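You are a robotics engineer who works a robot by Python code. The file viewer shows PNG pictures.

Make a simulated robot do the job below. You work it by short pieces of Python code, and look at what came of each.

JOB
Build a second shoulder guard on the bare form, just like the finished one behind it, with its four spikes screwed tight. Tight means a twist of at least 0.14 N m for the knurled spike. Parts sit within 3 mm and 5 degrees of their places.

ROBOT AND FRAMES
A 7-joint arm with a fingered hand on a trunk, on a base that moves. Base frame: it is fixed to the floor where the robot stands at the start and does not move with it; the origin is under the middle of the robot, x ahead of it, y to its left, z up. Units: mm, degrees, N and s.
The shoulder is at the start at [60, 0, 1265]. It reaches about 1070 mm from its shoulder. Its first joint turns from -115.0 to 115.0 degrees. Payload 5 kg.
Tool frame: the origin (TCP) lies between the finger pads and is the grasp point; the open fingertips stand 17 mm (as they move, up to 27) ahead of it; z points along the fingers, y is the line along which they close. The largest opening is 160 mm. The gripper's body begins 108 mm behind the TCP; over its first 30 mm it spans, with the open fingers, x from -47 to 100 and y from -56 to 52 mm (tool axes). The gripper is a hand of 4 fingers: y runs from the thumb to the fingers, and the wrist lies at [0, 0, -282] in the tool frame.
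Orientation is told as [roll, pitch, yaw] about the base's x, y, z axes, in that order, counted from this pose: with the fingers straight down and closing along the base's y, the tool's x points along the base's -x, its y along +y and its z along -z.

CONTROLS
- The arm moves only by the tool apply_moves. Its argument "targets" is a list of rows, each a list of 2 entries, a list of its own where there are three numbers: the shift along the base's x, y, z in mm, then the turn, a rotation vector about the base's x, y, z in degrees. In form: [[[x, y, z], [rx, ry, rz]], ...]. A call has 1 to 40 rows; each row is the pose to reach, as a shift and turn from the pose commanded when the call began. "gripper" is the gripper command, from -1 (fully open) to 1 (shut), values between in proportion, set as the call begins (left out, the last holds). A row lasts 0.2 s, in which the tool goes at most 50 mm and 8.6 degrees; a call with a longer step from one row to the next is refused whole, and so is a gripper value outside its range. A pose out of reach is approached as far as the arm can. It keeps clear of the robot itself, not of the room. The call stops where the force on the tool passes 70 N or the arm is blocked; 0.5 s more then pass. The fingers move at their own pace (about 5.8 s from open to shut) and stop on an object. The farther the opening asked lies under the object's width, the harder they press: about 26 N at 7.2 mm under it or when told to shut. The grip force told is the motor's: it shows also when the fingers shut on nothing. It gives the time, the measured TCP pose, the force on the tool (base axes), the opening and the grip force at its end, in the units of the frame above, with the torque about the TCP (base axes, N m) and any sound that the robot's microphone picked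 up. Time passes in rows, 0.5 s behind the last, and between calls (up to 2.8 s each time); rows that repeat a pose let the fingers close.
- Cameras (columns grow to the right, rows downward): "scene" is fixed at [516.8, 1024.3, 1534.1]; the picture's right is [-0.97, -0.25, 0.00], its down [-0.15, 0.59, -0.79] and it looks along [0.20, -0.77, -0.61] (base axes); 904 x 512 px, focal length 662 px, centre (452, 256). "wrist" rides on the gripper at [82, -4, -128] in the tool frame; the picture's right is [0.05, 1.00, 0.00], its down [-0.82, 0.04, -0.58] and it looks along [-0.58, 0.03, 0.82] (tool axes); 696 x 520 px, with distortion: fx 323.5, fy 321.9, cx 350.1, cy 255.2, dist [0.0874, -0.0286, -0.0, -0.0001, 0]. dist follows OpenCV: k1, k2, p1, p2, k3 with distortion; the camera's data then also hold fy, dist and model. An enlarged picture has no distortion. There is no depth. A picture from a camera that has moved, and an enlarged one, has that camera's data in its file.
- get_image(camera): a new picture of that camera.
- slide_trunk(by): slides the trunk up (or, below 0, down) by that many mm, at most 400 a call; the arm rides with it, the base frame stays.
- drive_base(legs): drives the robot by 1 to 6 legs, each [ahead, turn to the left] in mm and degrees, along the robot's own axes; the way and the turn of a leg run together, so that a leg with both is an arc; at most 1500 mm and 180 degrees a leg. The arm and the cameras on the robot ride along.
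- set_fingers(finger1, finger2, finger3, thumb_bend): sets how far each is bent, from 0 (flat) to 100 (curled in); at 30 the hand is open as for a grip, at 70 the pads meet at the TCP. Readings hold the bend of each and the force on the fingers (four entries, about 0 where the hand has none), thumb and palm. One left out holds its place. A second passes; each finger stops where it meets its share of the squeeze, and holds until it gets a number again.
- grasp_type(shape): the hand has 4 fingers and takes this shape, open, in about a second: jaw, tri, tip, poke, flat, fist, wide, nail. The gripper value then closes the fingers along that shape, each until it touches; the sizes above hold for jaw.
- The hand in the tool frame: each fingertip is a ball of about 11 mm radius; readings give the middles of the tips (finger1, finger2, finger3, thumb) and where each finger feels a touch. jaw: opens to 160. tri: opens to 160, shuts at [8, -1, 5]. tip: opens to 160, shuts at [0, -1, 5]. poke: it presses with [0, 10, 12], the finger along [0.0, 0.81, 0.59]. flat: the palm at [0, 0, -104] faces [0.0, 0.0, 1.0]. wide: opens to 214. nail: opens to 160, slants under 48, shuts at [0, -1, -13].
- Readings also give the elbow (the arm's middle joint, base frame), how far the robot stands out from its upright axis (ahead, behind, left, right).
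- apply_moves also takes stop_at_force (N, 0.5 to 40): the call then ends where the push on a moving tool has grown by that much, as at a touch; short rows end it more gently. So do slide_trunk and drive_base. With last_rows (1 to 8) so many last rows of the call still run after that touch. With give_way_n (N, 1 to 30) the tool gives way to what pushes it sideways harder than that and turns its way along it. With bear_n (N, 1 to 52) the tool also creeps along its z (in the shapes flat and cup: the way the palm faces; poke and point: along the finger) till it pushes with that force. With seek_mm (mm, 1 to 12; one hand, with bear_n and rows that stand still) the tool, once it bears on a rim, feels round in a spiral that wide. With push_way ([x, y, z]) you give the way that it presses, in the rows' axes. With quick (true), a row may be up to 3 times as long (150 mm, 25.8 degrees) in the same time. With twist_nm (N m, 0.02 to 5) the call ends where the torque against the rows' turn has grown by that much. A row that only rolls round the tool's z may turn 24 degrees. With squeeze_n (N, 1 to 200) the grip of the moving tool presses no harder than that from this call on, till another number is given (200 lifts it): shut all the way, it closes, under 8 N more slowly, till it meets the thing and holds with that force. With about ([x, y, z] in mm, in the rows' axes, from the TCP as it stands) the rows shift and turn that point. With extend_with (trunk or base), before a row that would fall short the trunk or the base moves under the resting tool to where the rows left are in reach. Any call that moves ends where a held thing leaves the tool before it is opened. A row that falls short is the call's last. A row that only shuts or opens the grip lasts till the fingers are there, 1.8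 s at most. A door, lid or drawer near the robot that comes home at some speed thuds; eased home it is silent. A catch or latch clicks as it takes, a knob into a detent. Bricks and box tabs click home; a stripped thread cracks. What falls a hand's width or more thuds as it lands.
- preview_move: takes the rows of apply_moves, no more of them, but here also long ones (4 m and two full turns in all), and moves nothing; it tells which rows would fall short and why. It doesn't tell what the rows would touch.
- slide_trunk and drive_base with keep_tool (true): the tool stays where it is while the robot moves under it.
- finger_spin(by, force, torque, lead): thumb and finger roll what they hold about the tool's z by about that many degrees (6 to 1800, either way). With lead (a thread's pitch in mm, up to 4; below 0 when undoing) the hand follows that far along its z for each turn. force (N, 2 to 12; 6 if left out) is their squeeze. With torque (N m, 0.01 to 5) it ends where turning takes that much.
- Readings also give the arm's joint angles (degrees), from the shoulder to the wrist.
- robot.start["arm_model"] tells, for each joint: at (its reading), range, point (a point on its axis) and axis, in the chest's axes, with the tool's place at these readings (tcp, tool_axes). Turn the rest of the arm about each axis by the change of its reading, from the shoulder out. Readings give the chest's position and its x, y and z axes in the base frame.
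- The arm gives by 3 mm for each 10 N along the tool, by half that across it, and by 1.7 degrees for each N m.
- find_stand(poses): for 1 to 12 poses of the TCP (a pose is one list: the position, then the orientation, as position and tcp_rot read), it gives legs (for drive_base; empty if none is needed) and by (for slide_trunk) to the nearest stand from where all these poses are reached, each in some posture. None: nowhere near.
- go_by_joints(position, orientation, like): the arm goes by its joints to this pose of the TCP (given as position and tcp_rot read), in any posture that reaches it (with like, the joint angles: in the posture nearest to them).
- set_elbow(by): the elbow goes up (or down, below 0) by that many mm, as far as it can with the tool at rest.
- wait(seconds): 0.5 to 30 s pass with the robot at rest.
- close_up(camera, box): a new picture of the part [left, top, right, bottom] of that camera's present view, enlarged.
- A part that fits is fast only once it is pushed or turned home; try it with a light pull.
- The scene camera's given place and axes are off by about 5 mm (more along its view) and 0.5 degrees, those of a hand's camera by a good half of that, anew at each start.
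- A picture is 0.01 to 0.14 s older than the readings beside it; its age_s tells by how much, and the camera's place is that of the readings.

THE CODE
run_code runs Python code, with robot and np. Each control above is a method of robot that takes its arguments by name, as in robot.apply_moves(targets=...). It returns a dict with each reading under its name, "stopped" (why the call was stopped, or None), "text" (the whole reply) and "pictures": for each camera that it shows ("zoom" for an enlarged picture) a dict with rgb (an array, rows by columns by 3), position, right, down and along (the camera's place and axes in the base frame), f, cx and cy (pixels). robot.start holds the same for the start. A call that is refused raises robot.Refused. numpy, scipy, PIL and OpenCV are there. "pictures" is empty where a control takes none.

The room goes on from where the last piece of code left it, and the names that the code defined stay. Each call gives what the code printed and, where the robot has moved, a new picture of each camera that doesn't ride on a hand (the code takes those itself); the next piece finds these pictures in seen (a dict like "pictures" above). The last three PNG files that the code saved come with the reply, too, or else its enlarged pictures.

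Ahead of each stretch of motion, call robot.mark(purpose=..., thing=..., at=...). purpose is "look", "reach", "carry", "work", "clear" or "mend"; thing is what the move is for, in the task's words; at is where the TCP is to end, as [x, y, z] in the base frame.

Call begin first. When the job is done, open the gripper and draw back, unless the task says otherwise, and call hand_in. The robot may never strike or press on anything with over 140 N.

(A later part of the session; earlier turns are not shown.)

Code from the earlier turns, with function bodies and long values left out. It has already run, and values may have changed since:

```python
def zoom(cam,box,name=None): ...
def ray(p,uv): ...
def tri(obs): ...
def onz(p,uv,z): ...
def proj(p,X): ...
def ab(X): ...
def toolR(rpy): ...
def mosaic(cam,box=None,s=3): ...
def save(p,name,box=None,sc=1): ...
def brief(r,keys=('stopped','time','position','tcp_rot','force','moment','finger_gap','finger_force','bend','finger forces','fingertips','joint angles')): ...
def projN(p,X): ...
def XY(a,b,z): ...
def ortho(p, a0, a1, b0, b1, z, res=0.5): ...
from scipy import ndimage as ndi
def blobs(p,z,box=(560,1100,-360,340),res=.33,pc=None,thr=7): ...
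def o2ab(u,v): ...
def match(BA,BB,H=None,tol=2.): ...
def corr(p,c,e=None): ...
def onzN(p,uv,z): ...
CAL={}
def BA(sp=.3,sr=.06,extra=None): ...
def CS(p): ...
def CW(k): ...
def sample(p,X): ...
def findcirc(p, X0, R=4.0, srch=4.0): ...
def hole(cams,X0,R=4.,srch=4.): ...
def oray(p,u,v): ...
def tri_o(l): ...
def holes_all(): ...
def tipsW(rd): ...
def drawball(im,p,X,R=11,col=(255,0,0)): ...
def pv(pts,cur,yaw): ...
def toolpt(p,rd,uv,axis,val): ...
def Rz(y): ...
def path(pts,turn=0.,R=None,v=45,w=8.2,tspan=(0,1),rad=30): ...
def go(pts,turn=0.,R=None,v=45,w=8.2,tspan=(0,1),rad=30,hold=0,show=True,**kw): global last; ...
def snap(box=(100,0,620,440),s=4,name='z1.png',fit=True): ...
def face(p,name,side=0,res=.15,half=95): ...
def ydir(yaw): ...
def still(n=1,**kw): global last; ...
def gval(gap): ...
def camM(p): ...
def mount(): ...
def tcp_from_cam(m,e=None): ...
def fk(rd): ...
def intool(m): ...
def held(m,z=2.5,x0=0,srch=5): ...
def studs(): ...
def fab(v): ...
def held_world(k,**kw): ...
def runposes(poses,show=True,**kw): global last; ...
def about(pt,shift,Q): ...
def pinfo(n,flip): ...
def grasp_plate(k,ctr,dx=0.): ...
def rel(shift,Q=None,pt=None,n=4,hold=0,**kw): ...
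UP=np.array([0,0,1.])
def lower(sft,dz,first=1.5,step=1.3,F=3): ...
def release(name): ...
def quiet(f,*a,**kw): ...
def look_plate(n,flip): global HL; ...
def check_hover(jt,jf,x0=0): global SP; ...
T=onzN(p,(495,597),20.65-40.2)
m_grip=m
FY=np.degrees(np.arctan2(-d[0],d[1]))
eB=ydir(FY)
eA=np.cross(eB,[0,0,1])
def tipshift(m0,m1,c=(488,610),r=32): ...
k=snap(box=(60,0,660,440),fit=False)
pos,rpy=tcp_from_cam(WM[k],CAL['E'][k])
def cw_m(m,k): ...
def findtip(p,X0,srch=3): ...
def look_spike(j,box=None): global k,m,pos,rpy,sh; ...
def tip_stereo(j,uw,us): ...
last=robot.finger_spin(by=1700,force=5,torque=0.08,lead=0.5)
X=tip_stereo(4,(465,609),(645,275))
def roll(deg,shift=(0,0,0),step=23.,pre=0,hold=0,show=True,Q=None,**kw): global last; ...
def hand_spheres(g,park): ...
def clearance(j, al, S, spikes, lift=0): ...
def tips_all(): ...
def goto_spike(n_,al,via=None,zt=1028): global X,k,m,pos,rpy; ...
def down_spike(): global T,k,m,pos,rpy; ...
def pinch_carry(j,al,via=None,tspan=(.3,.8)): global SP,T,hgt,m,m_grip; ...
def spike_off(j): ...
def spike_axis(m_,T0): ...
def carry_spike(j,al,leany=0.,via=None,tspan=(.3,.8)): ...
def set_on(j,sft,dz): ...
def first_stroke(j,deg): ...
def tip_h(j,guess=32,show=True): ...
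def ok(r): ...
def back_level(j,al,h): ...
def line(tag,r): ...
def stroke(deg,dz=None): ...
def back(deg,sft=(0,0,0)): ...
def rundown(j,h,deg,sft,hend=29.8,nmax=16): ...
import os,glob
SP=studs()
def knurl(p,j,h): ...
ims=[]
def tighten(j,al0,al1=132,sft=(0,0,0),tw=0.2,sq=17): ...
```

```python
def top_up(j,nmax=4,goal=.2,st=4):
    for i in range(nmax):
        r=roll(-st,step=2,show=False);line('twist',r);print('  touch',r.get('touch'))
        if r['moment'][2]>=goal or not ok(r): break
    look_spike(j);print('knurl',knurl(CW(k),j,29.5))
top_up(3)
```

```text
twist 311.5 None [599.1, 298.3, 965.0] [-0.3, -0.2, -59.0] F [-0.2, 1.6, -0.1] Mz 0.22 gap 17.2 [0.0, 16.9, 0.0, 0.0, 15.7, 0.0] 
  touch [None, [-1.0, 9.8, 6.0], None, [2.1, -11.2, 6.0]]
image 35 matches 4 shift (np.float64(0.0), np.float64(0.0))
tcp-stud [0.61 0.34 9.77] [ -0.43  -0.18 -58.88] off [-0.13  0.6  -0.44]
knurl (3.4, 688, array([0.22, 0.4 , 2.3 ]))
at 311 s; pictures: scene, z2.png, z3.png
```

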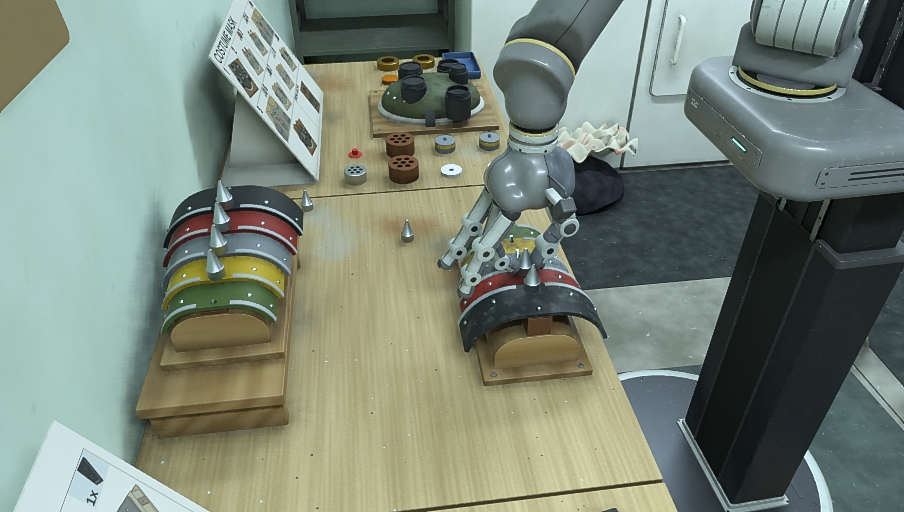

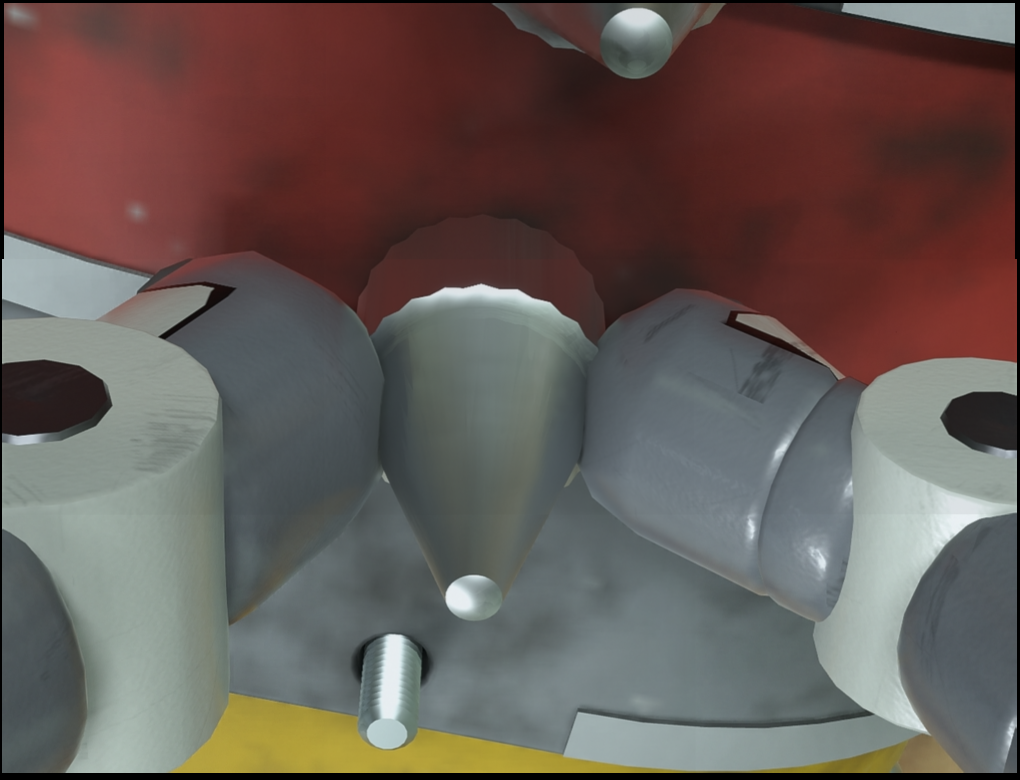

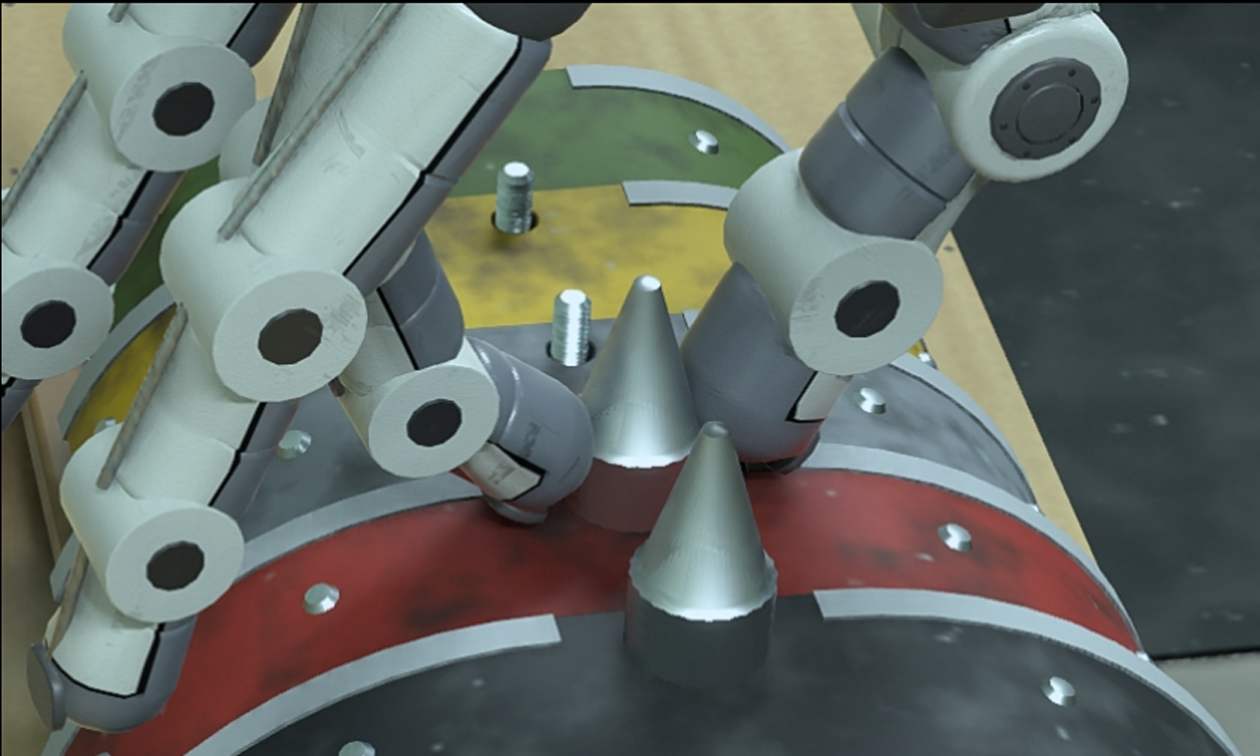

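```python
goto_spike('A',53)
if np.linalg.norm((pos-X)[:2])<3.5: down_spike()
```

```text
14 rows; aim [823.16 140.06 916.  ] [  0.     0.   -30.99]
stopped None; time 316.2; position [822.6, 140.4, 916.9]; tcp_rot [0.3, 0.2, -31.8]; force [0.4, 0.6, 1.4]; moment [0.05, -0.01, -0.01]; finger_gap 32.3; finger_force 0.0; bend [2.0, 62.0, 2.0, 62.0]; finger forces [0.0, 0.1, 0.1, 0.1, 0.0, 0.1]; fingertips [[30.0, 123.1, -12.7], [-0.1, 27.4, 5.3], [-30.4, 124.8, -14.8], [-0.2, -29.8, 4.0]]; joint angles [-6.0, 49.8, -29.1, 104.0, 27.9, 42.6, -92.0]; {"joints allow a turn about the tool's z of": [310.0, -140.0]}
image 36 matches 22 shift (np.float64(0.0), np.float64(0.0))
spike [823.97 140.8  889.18] [824.02 141.05 889.18] 8.558368 tcp [823.47 140.41 916.47] [  0.14   0.11 -31.75] off [0.31 0.35 0.47]
6 rows; aim [823.04 140.76 868.71]
stopped None; time 317.7; position [823.0, 141.2, 867.9]; tcp_rot [0.3, 0.2, -31.8]; force [0.2, -0.6, -0.4]; moment [-0.02, -0.01, 0.01]; finger_gap 32.3; finger_force 0.1; bend [2.0, 62.0, 2.0, 62.0]; finger forces [0.0, 0.0, 0.0, 0.1, 0.0, 0.0]; fingertips [[30.0, 123.1, -12.7], [-0.1, 27.4, 5.3], [-30.4, 124.8, -14.8], [-0.2, -29.8, 4.0]]; joint angles [-3.4, 54.8, -25.5, 102.2, 31.4, 37.9, -92.3]; {"joints allow a turn about the tool's z of": [300.0, -150.0]}
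image 37 matches 14 shift (np.float64(0.0), np.float64(0.0))
height 19.583394508714036 tip in tool [ -0.4   -0.05 -20.62] [  0.17   0.03 -31.78]
at 318 s; pictures: scene, z1.png, z2.png
```

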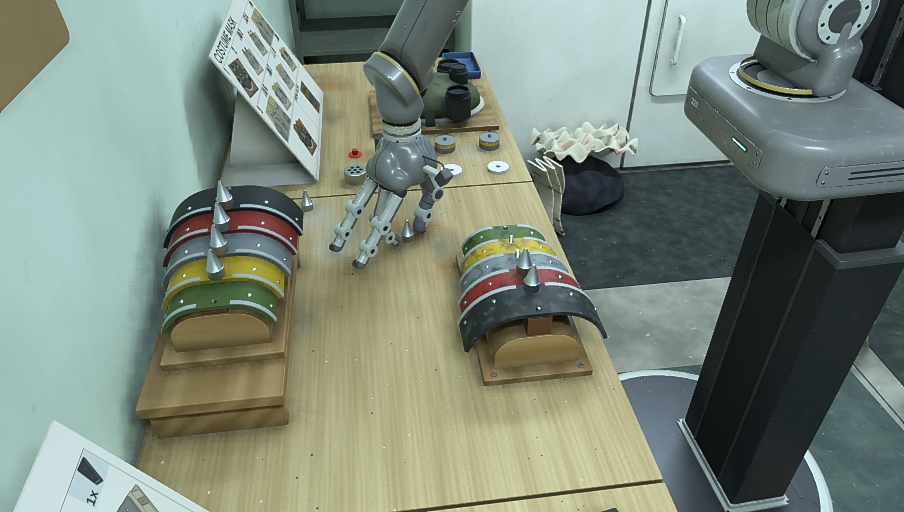

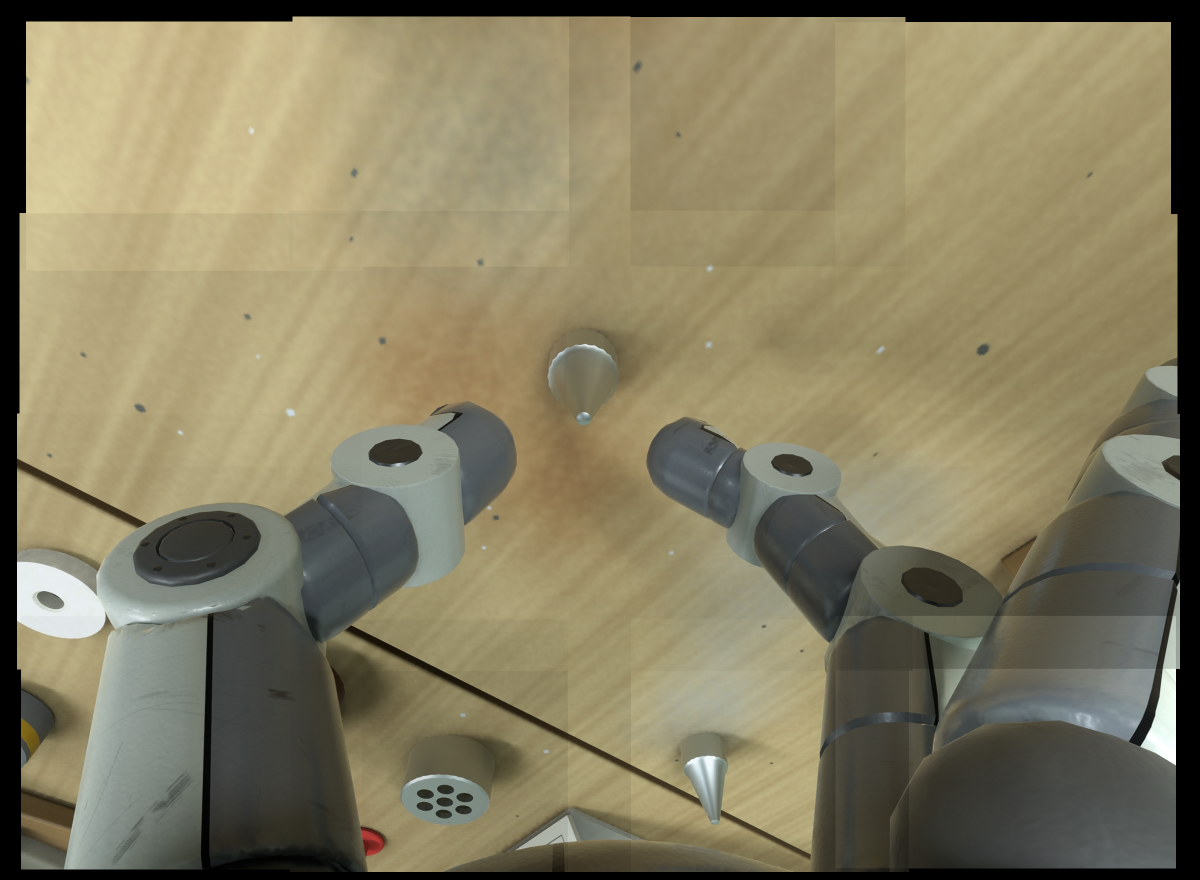

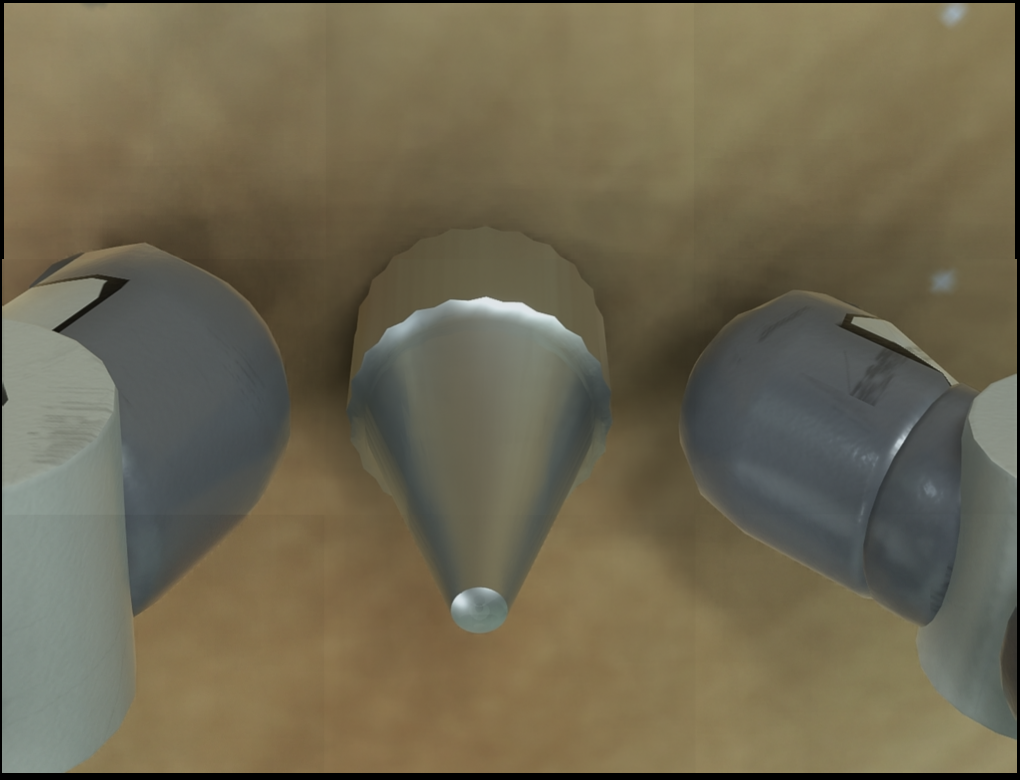

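```python
def pinch(dz=0.,e=(0,0,0)):
    global hgt,T,m_grip
    hgt=pos[2]-CAL['z']-dz
    r=rel(toolR(rpy)@np.array(e,float)-UP*dz,n=1,hold=3,gripper=gval(14),squeeze_n=4)
    m_grip=mosaic('wrist',[270,160,440,290],s=6);save(m_grip,'z1.png')
    tip,rim,base,ax=spike_axis(m_grip,T);T=tip;lean=np.degrees(np.arcsin(ax[:2]));print(tip,rim,base,'lean',lean)
    return (r['finger_gap']>17 and r['finger forces'][1]>2 and abs(lean[0])<2 and abs(lean[1])<3 and abs(rim[0]+.6)<1.3),lean
j=2;SP=studs();good,lean=pinch()
if good:
    robot.mark(purpose='carry',thing='spike',at=[float(SP[j][0]),float(SP[j][1]),float(SP[j][2]+14)])
    carry_spike(2,54,leany=lean[1]*.85 if abs(lean[1])>1 else 0.)
```

```text
4 rows; aim [823.04 140.76 868.71]
stopped None; time 319.3; position [822.9, 141.2, 868.0]; tcp_rot [0.3, 0.2, -31.8]; force [-0.8, 0.4, 0.2]; moment [0.04, -0.01, -0.01]; finger_gap 19.6; finger_force 4.0; bend [14.0, 66.0, 17.0, 64.0]; finger forces [0.1, 2.8, 0.0, 0.1, 2.7, 0.0]; fingertips [[30.6, 108.8, -1.6], [0.0, 19.1, 6.0], [-30.8, 107.8, -1.7], [-0.2, -22.8, 4.7]]; joint angles [-3.4, 54.8, -25.5, 102.2, 31.4, 37.9, -92.3]; {'mean force': [0.11, -0.17, 0.07], 'touch': [None, [-0.2, 10.1, 6.6], None, [-1.0, -12.2, 5.8]], "joints allow a turn about the tool's z of": [300.0, -150.0]}
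[ -0.45  -1.   -20.62] [-0.65 -0.75  6.58] [-0.75 -0.63 19.58] lean [ 0.42 -0.53]
17 rows; aim [615.62 257.96 977.54] [  0.     0.   -31.99]
stopped None; time 323.3; position [616.3, 259.1, 978.2]; tcp_rot [-0.1, 0.2, -32.7]; force [0.2, 0.3, -0.6]; moment [0.01, -0.03, -0.01]; finger_gap 19.4; finger_force 4.1; bend [14.0, 66.0, 17.0, 64.0]; finger forces [0.0, 2.7, 0.0, 0.0, 2.8, 0.0]; fingertips [[30.1, 108.5, -1.2], [0.0, 19.1, 6.0], [-30.0, 106.5, -1.2], [-0.2, -22.8, 4.7]]; joint angles [-36.8, 28.2, -34.1, 134.2, 28.6, 31.0, -68.8]; {'touch': [None, [-1.1, 9.4, 5.9], None, [-0.9, -11.5, 6.1]], "joints allow a turn about the tool's z of": [310.0, -180.0]}
image 38 matches 3 shift (np.float64(0.0), np.float64(0.0))
tcp-stud [ 0.68  0.32 28.2 ] [ -0.09   0.2  -32.67] off [0.52 0.53 0.16]
[ -0.35  -1.   -20.62] [-0.65 -0.85  6.58] [-0.79 -0.78 19.58] [ 0.01 -0.01 -1.  ]
tip [ 0.14 -0.59 48.82] rim [ 0.34 -0.69 21.61] base [ 0.44 -0.74  8.61]
seen 1 [-0.49 -0.02  0.  ] 3.268818
at 323 s; pictures: scene, z2.png, z3.png, z1.png
```

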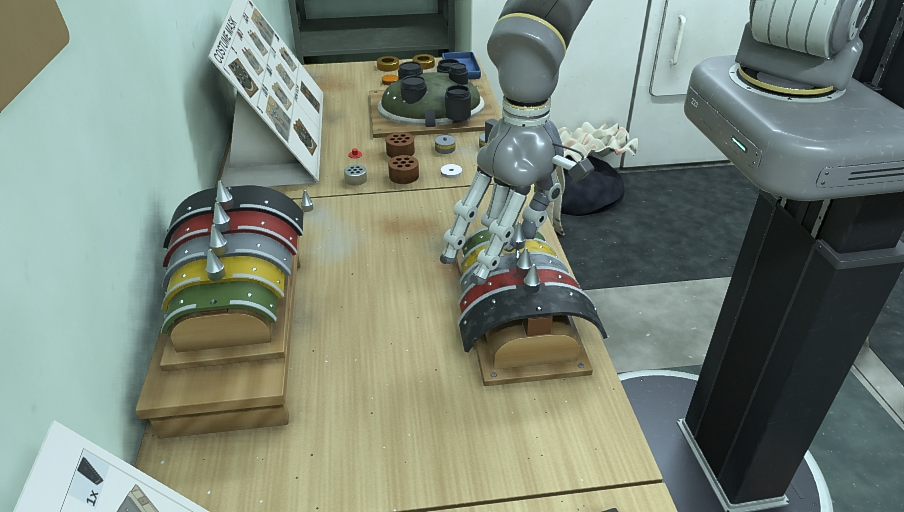

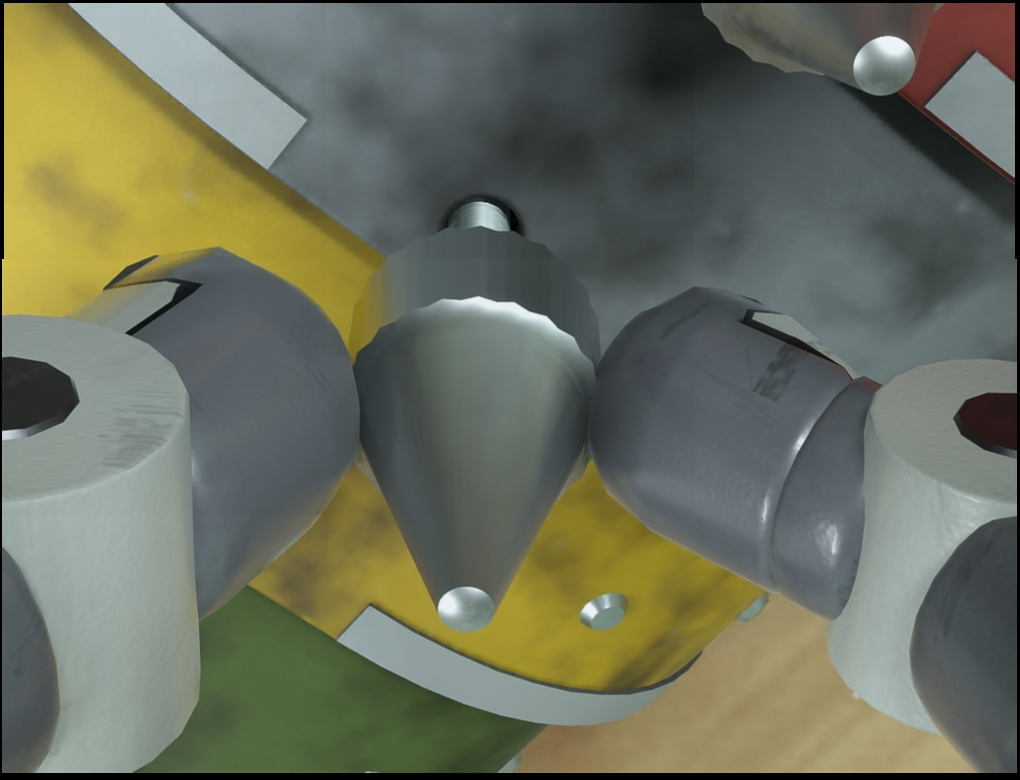

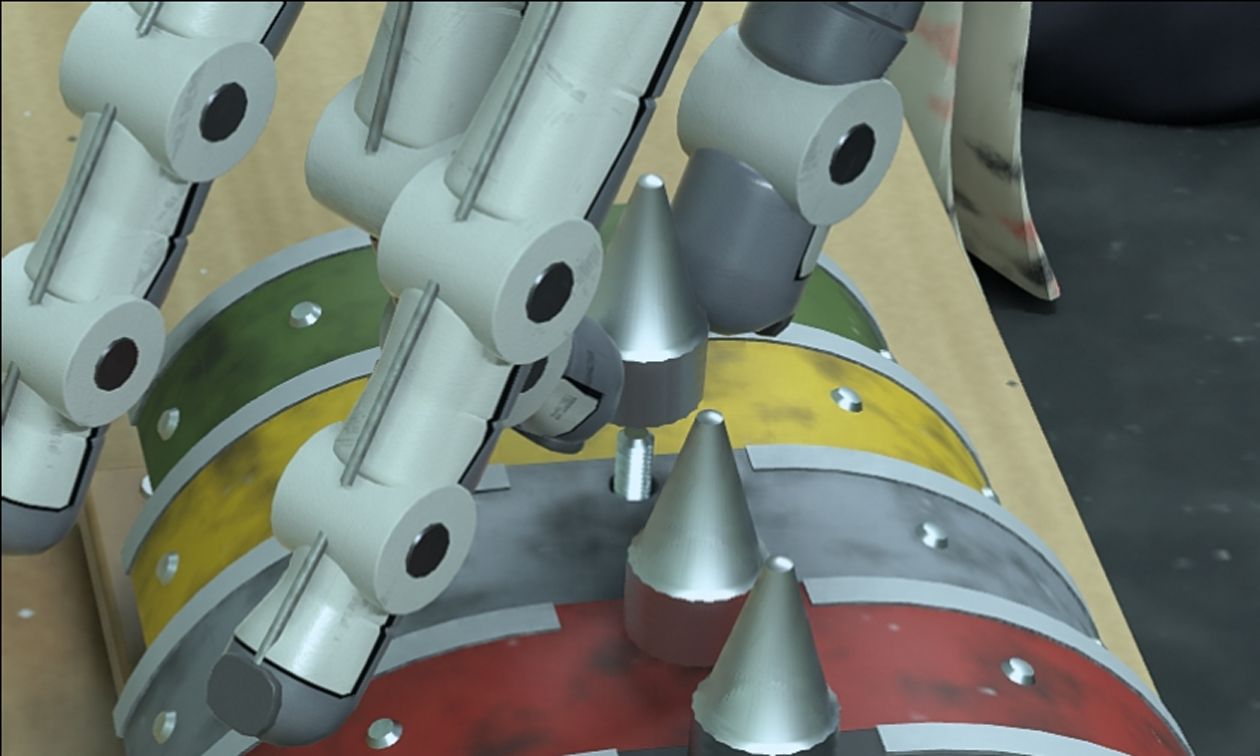

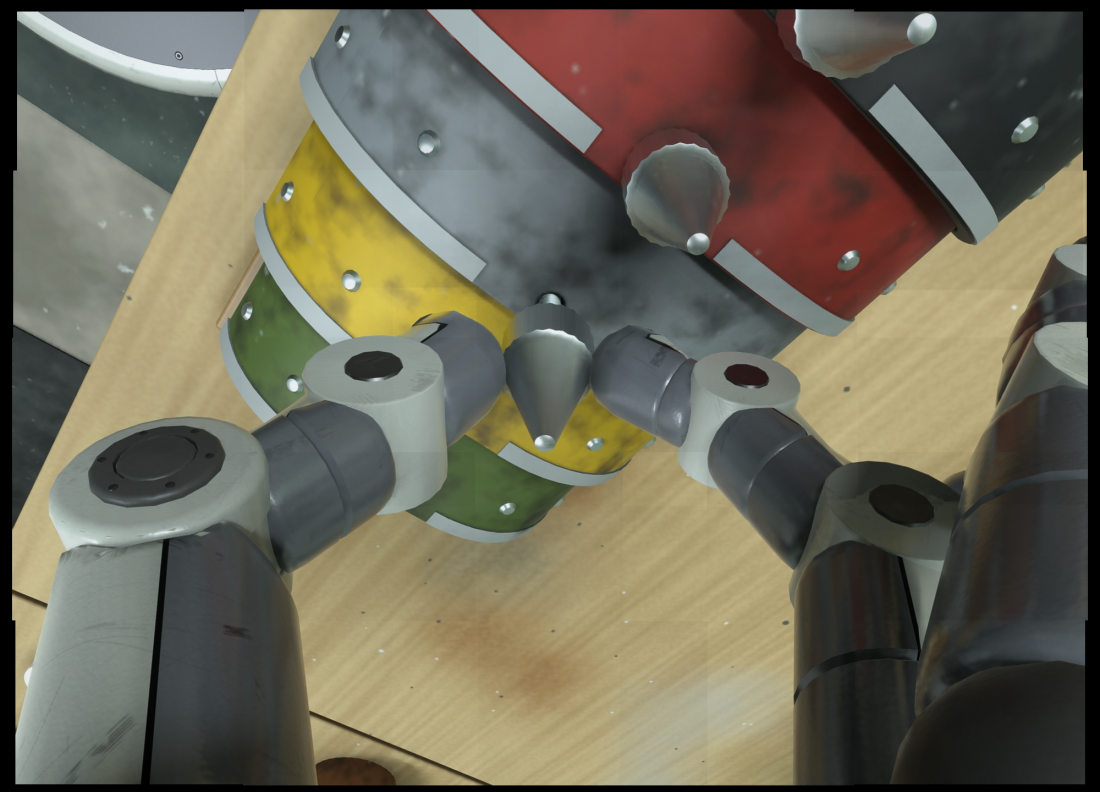

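```python
Xs=tip_stereo(2,(466,609),(651,181));o=fab(Xs-studs()[2])
set_on(2,-eA*(o[0]+.3+.44)/2-eB*(o[1]-.15-.74)/2,(o[2]+48.8)/2-33.2)
h=tip_h(2,33.6)
```

```text
tip [ 0.16 -0.73 48.67] [0.1, 0.1]
14 rows; aim [614.89 258.55 962.  ]
stopped None; time 326.3; position [615.3, 258.6, 963.3]; tcp_rot [-0.1, 0.2, -32.7]; force [-1.5, 0.8, 0.7]; moment [-0.02, 0.05, 0.0]; finger_gap 19.3; finger_force 3.6; bend [14.0, 66.0, 17.0, 64.0]; finger forces [0.0, 3.1, 0.1, 0.0, 3.1, 0.0]; fingertips [[30.1, 108.5, -1.2], [-0.4, 18.9, 6.1], [-30.0, 106.5, -1.2], [-0.2, -22.8, 4.7]]; joint angles [-34.4, 30.1, -31.3, 134.1, 31.6, 28.7, -70.2]; {'touch': [None, [0.3, 9.8, 6.7], None, [-0.6, -11.8, 5.7]], "joints allow a turn about the tool's z of": [300.0, -180.0]}
image 39 matches 4 shift (np.float64(0.0), np.float64(0.0))
tcp-stud [ 0.64  1.06 13.25] [ -0.14   0.23 -32.72] off [0.91 0.61 0.75]
[ -0.3   -0.85 -20.62] [-0.5  -0.9   6.58] [-0.6  -0.92 19.58] [ 0.01  0.   -1.  ]
tip [ 0.21  0.29 33.86] base [ 0.14  0.08 -6.34]
tip over stud [-0.05  0.01 33.63] 10.693042
at 326 s; pictures: scene, z2.png, z3.png
```

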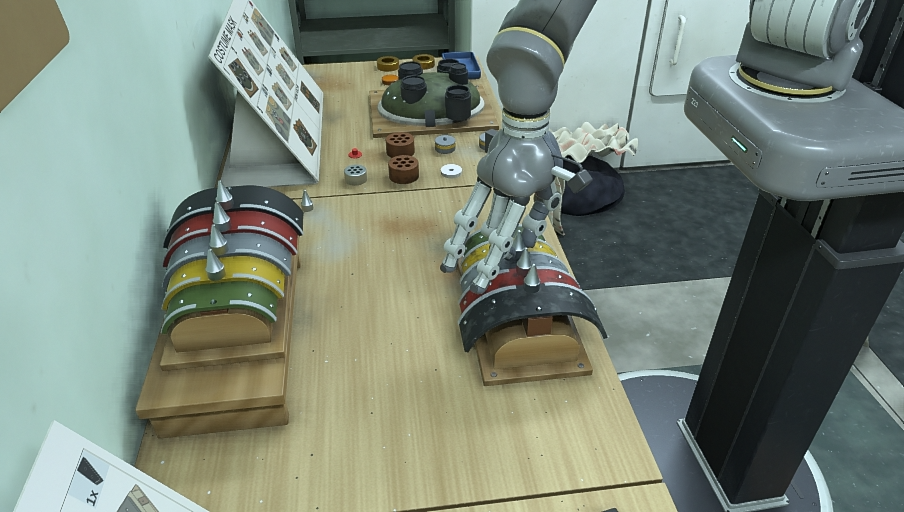

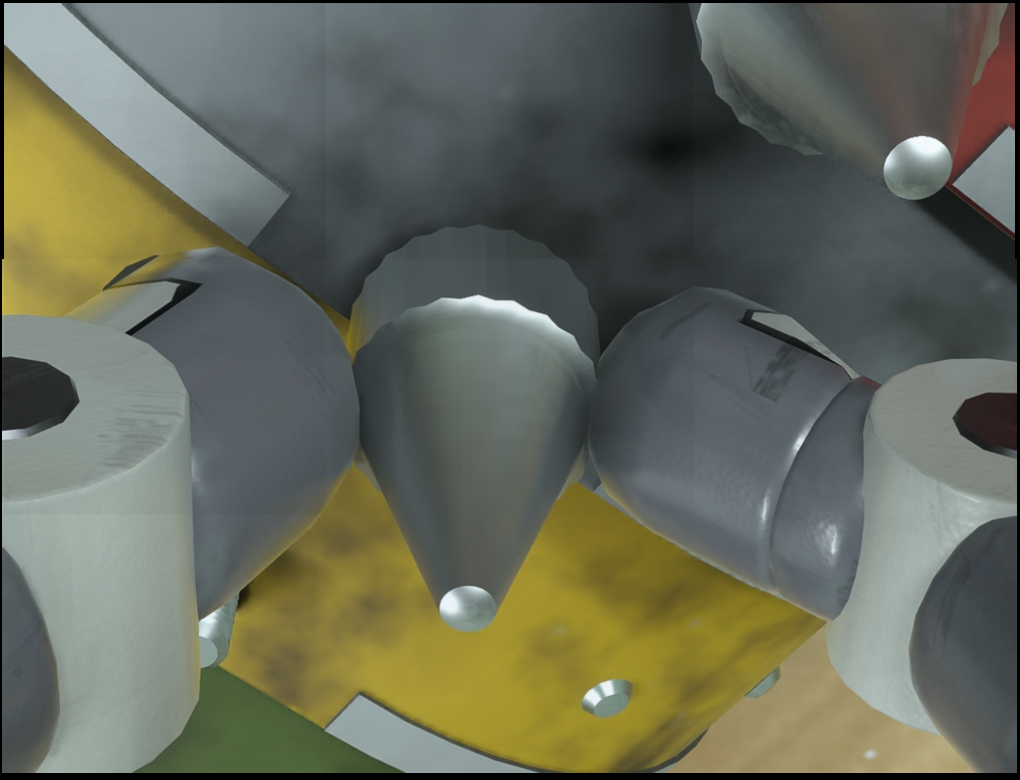

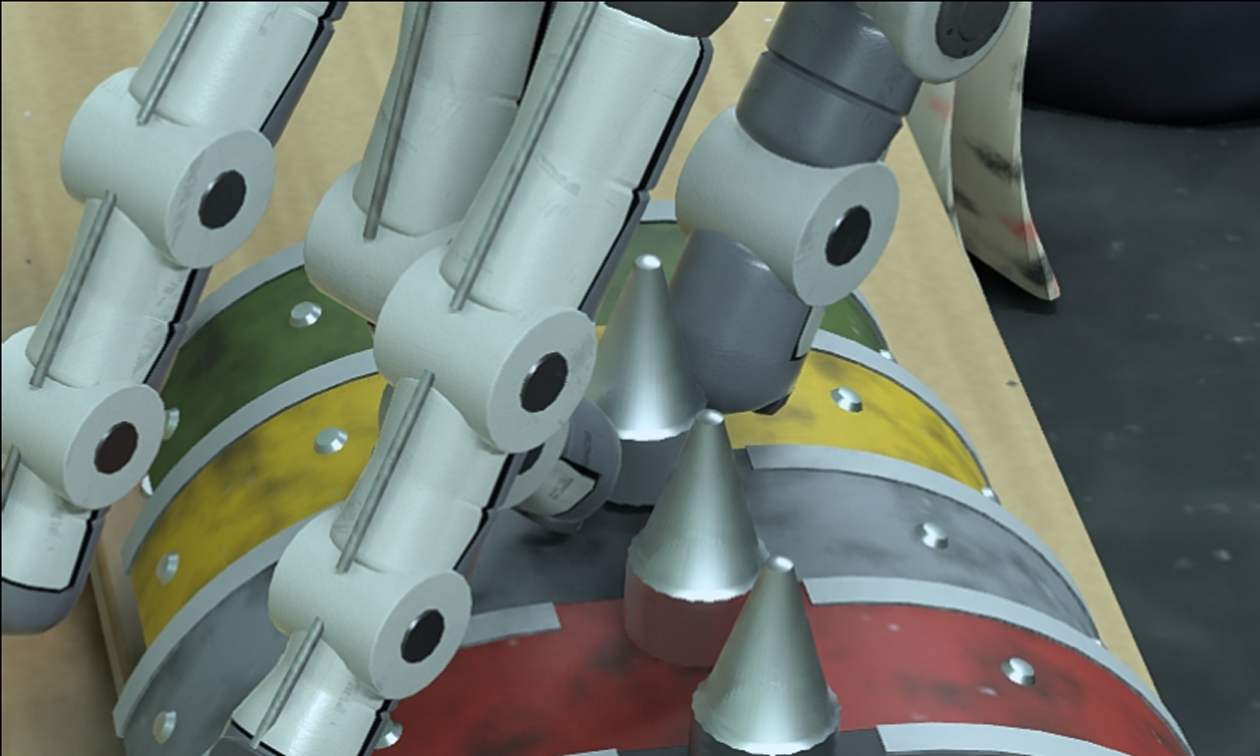

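```python
first_stroke(2,80);h=tip_h(2,33.4)
def centre_shift(j):
    o=fab(pos-studs()[j]);return -eA*(o[0]-.2)-eB*(o[1]-.2)
if h<33.56 and ok(last): h=rundown(2,h,82,centre_shift(2),hend=29.72,nmax=19)
```

```text
10 rows; aim [615.94 257.34 961.78]
stopped None; time 328.8; position [615.5, 257.5, 963.1]; tcp_rot [0.2, 0.1, -112.6]; force [-0.5, 0.0, 0.5]; moment [-0.01, 0.02, 0.06]; finger_gap 18.2; finger_force 3.9; bend [14.0, 66.0, 18.0, 65.0]; finger forces [0.0, 2.4, 0.0, 0.0, 3.5, 0.0]; fingertips [[30.1, 108.5, -1.2], [-0.4, 18.9, 6.1], [-29.7, 104.0, -0.7], [-0.4, -21.4, 4.1]]; joint angles [-51.4, 38.1, -50.5, 134.5, 49.0, 38.9, -10.1]; {'touch': [None, [0.1, 8.5, 6.2], None, [0.5, -10.9, 4.8]], "joints allow a turn about the tool's z of": [220.0, -260.0]}
image 40 matches 8 shift (np.float64(0.0), np.float64(0.0))
tcp-stud [ 0.58 -0.12 13.46] [   0.14    0.1  -112.48] off [0.24 0.68 1.21]
tip over stud [-0.21  0.05 33.49] 10.864071
turn 333.0 None [615.5, 257.5, 962.6] [-0.2, 0.1, -112.8] F [-1.2, -1.4, 0.3] Mz 0.04 gap 17.3 [0.0, 4.3, 0.1, 0.1, 4.5, 0.1] 
   height 33.25
turn 337.4 None [615.8, 258.1, 961.2] [0.0, -0.1, -113.0] F [-0.5, -1.0, 0.1] Mz 0.01 gap 19.0 [0.0, 5.8, 0.0, 0.0, 6.3, 0.0] 
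   height 33.01
turn 341.8 None [614.8, 257.7, 963.5] [0.1, 0.0, -112.8] F [-2.3, -1.8, -0.7] Mz -0.02 gap 18.6 [0.0, 5.6, 0.1, 0.0, 7.0, 0.0] 
   height 32.82
turn 346.2 None [614.9, 257.2, 961.5] [0.2, 0.1, -113.1] F [-2.1, -0.7, 0.6] Mz 0.02 gap 17.9 [0.1, 4.9, 0.1, 0.0, 7.3, 0.0] 
   height 32.62
turn 350.9 None [615.3, 257.5, 961.4] [0.1, 0.0, -113.1] F [-3.0, -2.5, -1.0] Mz 0.01 gap 17.1 [0.0, 5.3, 0.0, 0.0, 7.1, 0.1] 
   height 32.38
turn 355.5 None [615.1, 256.8, 961.3] [0.0, 0.0, -113.2] F [-3.3, -0.9, -0.3] Mz 0.02 gap 17.8 [0.0, 4.9, 0.0, 0.1, 7.4, 0.0] 
   height 32.15
turn 360.0 None [614.3, 257.6, 961.6] [0.1, 0.2, -112.5] F [-0.8, -0.7, 0.4] Mz 0.03 gap 18.7 [0.0, 6.0, 0.0, 0.0, 6.4, 0.0] 
   height 31.96
turn 364.4 None [616.6, 257.3, 961.3] [0.3, 0.1, -113.1] F [-2.4, -0.6, -0.1] Mz 0.01 gap 18.3 [0.0, 5.4, 0.0, 0.0, 7.4, 0.0] 
   height 31.72
turn 368.8 None [616.2, 259.4, 960.9] [-0.1, 0.0, -112.9] F [-0.5, -1.7, 0.0] Mz -0.02 gap 19.0 [0.1, 5.7, 0.1, 0.0, 5.3, 0.0] 
   height 31.45
turn 373.2 None [615.6, 258.1, 961.5] [0.1, -0.1, -112.9] F [-1.0, -1.8, -0.6] Mz 0.05 gap 17.2 [0.1, 5.5, 0.0, 0.0, 5.9, 0.0] 
   height 31.25
turn 377.6 None [614.5, 257.1, 960.3] [0.1, 0.0, -112.9] F [-1.4, -1.1, 0.7] Mz 0.0 gap 19.1 [0.0, 5.1, 0.0, 0.0, 6.7, 0.0] 
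   height 31.01
turn 382.2 None [616.0, 257.4, 961.2] [0.0, 0.0, -112.9] F [-1.0, -1.0, 1.1] Mz 0.09 gap 17.3 [0.0, 6.6, 0.0, 0.1, 7.3, 0.1] 
   height 30.81
turn 386.6 None [614.4, 257.0, 961.0] [0.2, 0.2, -112.9] F [-0.6, 1.7, -0.9] Mz 0.02 gap 17.7 [0.0, 5.4, 0.0, 0.0, 7.0, 0.0] 
   height 30.65
turn 391.0 None [614.2, 256.8, 959.7] [-0.1, 0.3, -113.0] F [-2.1, -0.9, 0.2] Mz 0.03 gap 17.1 [0.0, 4.4, 0.0, 0.0, 6.2, 0.0] 
   height 30.37
turn 395.4 None [614.8, 256.8, 960.5] [-0.1, 0.0, -113.1] F [-1.0, -0.8, -0.6] Mz 0.02 gap 19.0 [0.0, 5.7, 0.0, 0.1, 5.6, 0.1] 
   height 30.13
turn 399.9 None [614.8, 257.4, 960.1] [0.0, 0.0, -112.9] F [-1.5, -0.2, 0.5] Mz 0.04 gap 18.8 [0.0, 5.4, 0.0, 0.1, 6.8, 0.1] 
   height 29.93
turn 404.3 None [614.4, 257.5, 959.9] [0.1, 0.0, -113.3] F [-2.8, -1.3, 0.2] Mz 0.06 gap 19.4 [0.0, 5.2, 0.1, 0.1, 6.9, 0.0] 
   height 29.70
image 41 matches 6 shift (np.float64(0.0), np.float64(0.0))
tcp-stud [ 0.24 -0.01  9.77] [   0.09    0.   -113.16] off [0.39 0.47 0.6 ]
at 404 s; pictures: scene, z2.png, z3.png
```

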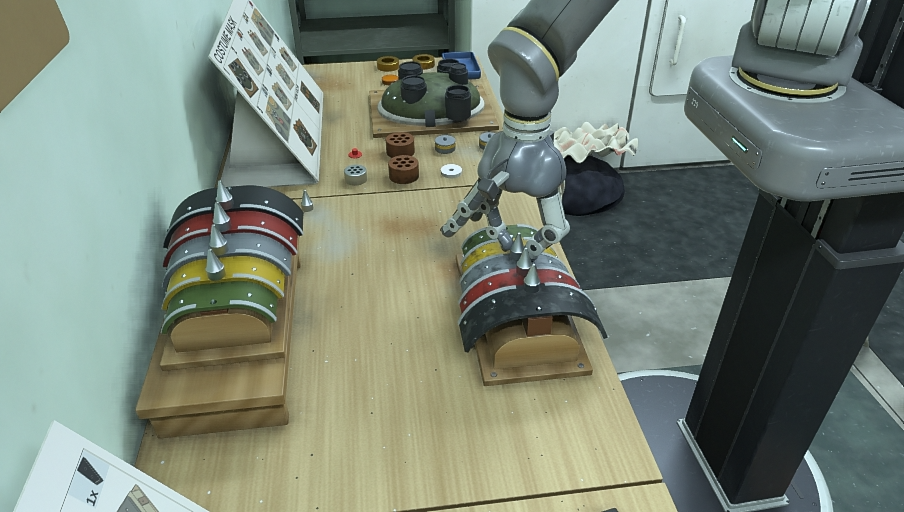

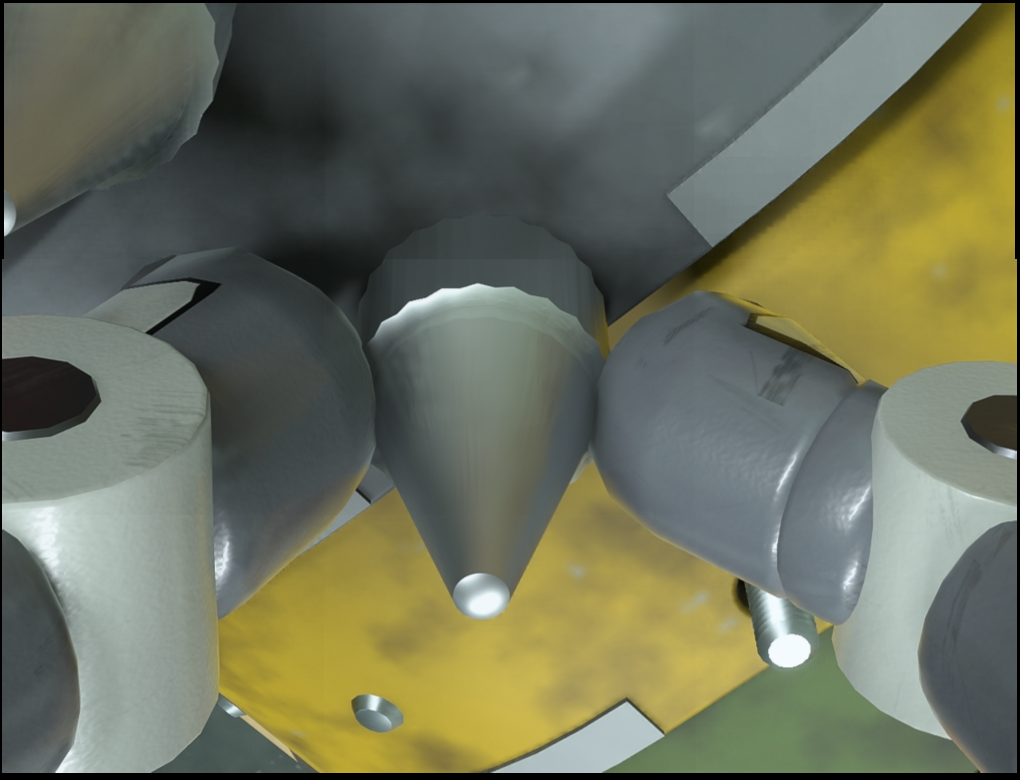

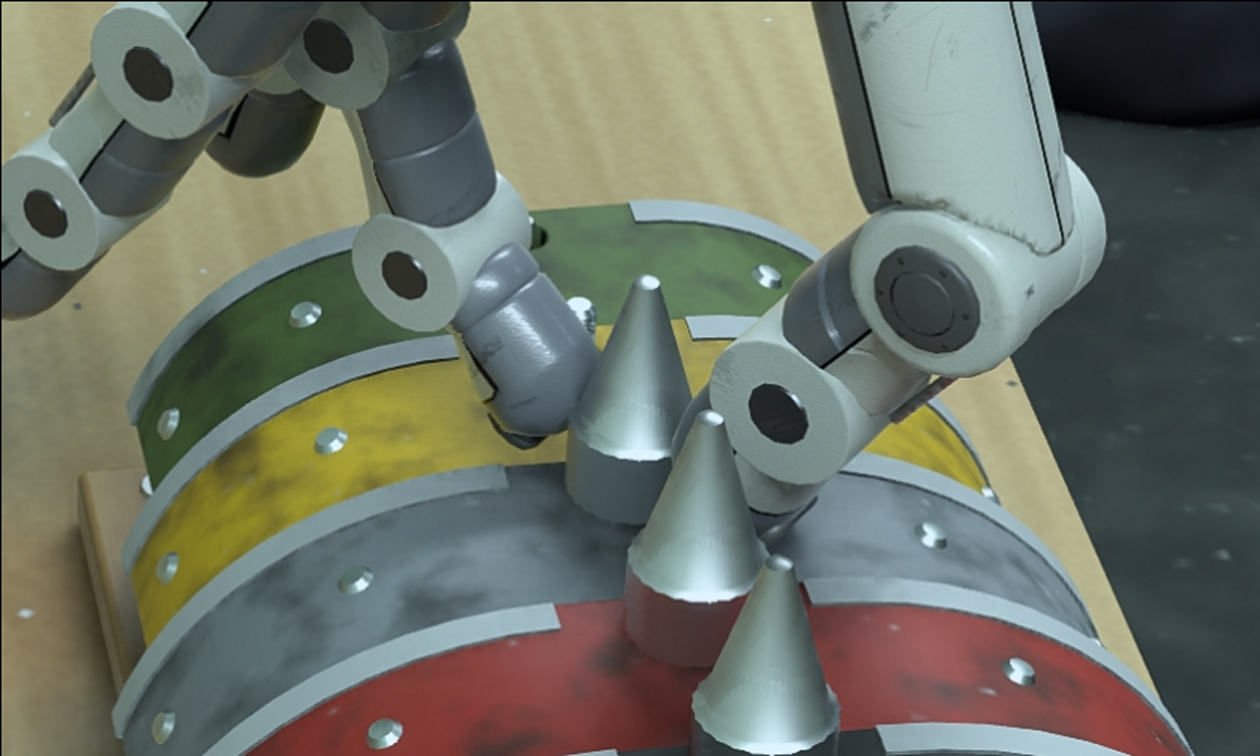

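```python
print('s3 knurl',knurl(CW(k),3,29.5))
tighten(2,64,134,sft=UP*.1)
if last['stopped'] and last['moment'][2]<.2: top_up(2,nmax=3)
```

```text
s3 knurl (3.4, 863, array([0.43, 0.26, 2.3 ]))
stopped None; time 408.4; position [615.9, 258.2, 959.7]; tcp_rot [0.3, 0.0, -41.3]; force [-0.7, -1.0, 0.0]; moment [-0.03, 0.01, -0.01]; finger_gap 16.4; finger_force 16.9; bend [25.0, 67.0, 16.0, 65.0]; finger forces [0.1, 14.5, 0.1, 0.0, 15.0, 0.0]; fingertips [[30.4, 96.2, 4.6], [0.6, 17.8, 6.1], [-30.2, 107.2, -0.8], [0.3, -20.9, 4.6]]; joint angles [-36.8, 31.5, -34.0, 134.4, 36.9, 28.8, -66.6]; {'mean force': [-0.28, -0.13, 0.21], 'touch': [None, [-0.8, 9.4, 6.2], None, [0.5, -11.0, 5.6]], "joints allow a turn about the tool's z of": [300.0, -190.0]}
stopped None; time 414.0; position [615.6, 257.1, 959.8]; tcp_rot [0.2, 0.1, -111.2]; force [-0.2, -1.4, 0.9]; moment [0.02, 0.01, 0.24]; finger_gap 16.4; finger_force 16.7; bend [26.0, 67.0, 15.0, 65.0]; finger forces [0.0, 15.6, 0.0, 0.0, 15.3, 0.0]; fingertips [[29.8, 94.9, 5.2], [0.6, 17.8, 6.1], [-29.6, 107.3, -0.6], [-0.7, -19.5, 3.7]]; joint angles [-51.9, 39.2, -51.2, 134.5, 50.9, 39.7, -13.3]; {'touch': [None, [-1.1, 9.8, 5.9], None, [1.2, -10.8, 6.5]], "joints allow a turn about the tool's z of": [220.0, -260.0]}
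[]
image 42 matches 7 shift (np.float64(0.0), np.float64(-1.0))
tcp-stud [ 0.2  -0.27  9.6 ] [   0.22    0.14 -111.17] off [0.44 0.23 0.24]
tip over stud [-0.28  0.07 29.54] 10.5421
knurl (7.2, 632, array([-0.04,  0.18,  2.3 ]))
at 414 s; pictures: scene, z2.png, z3.png
```

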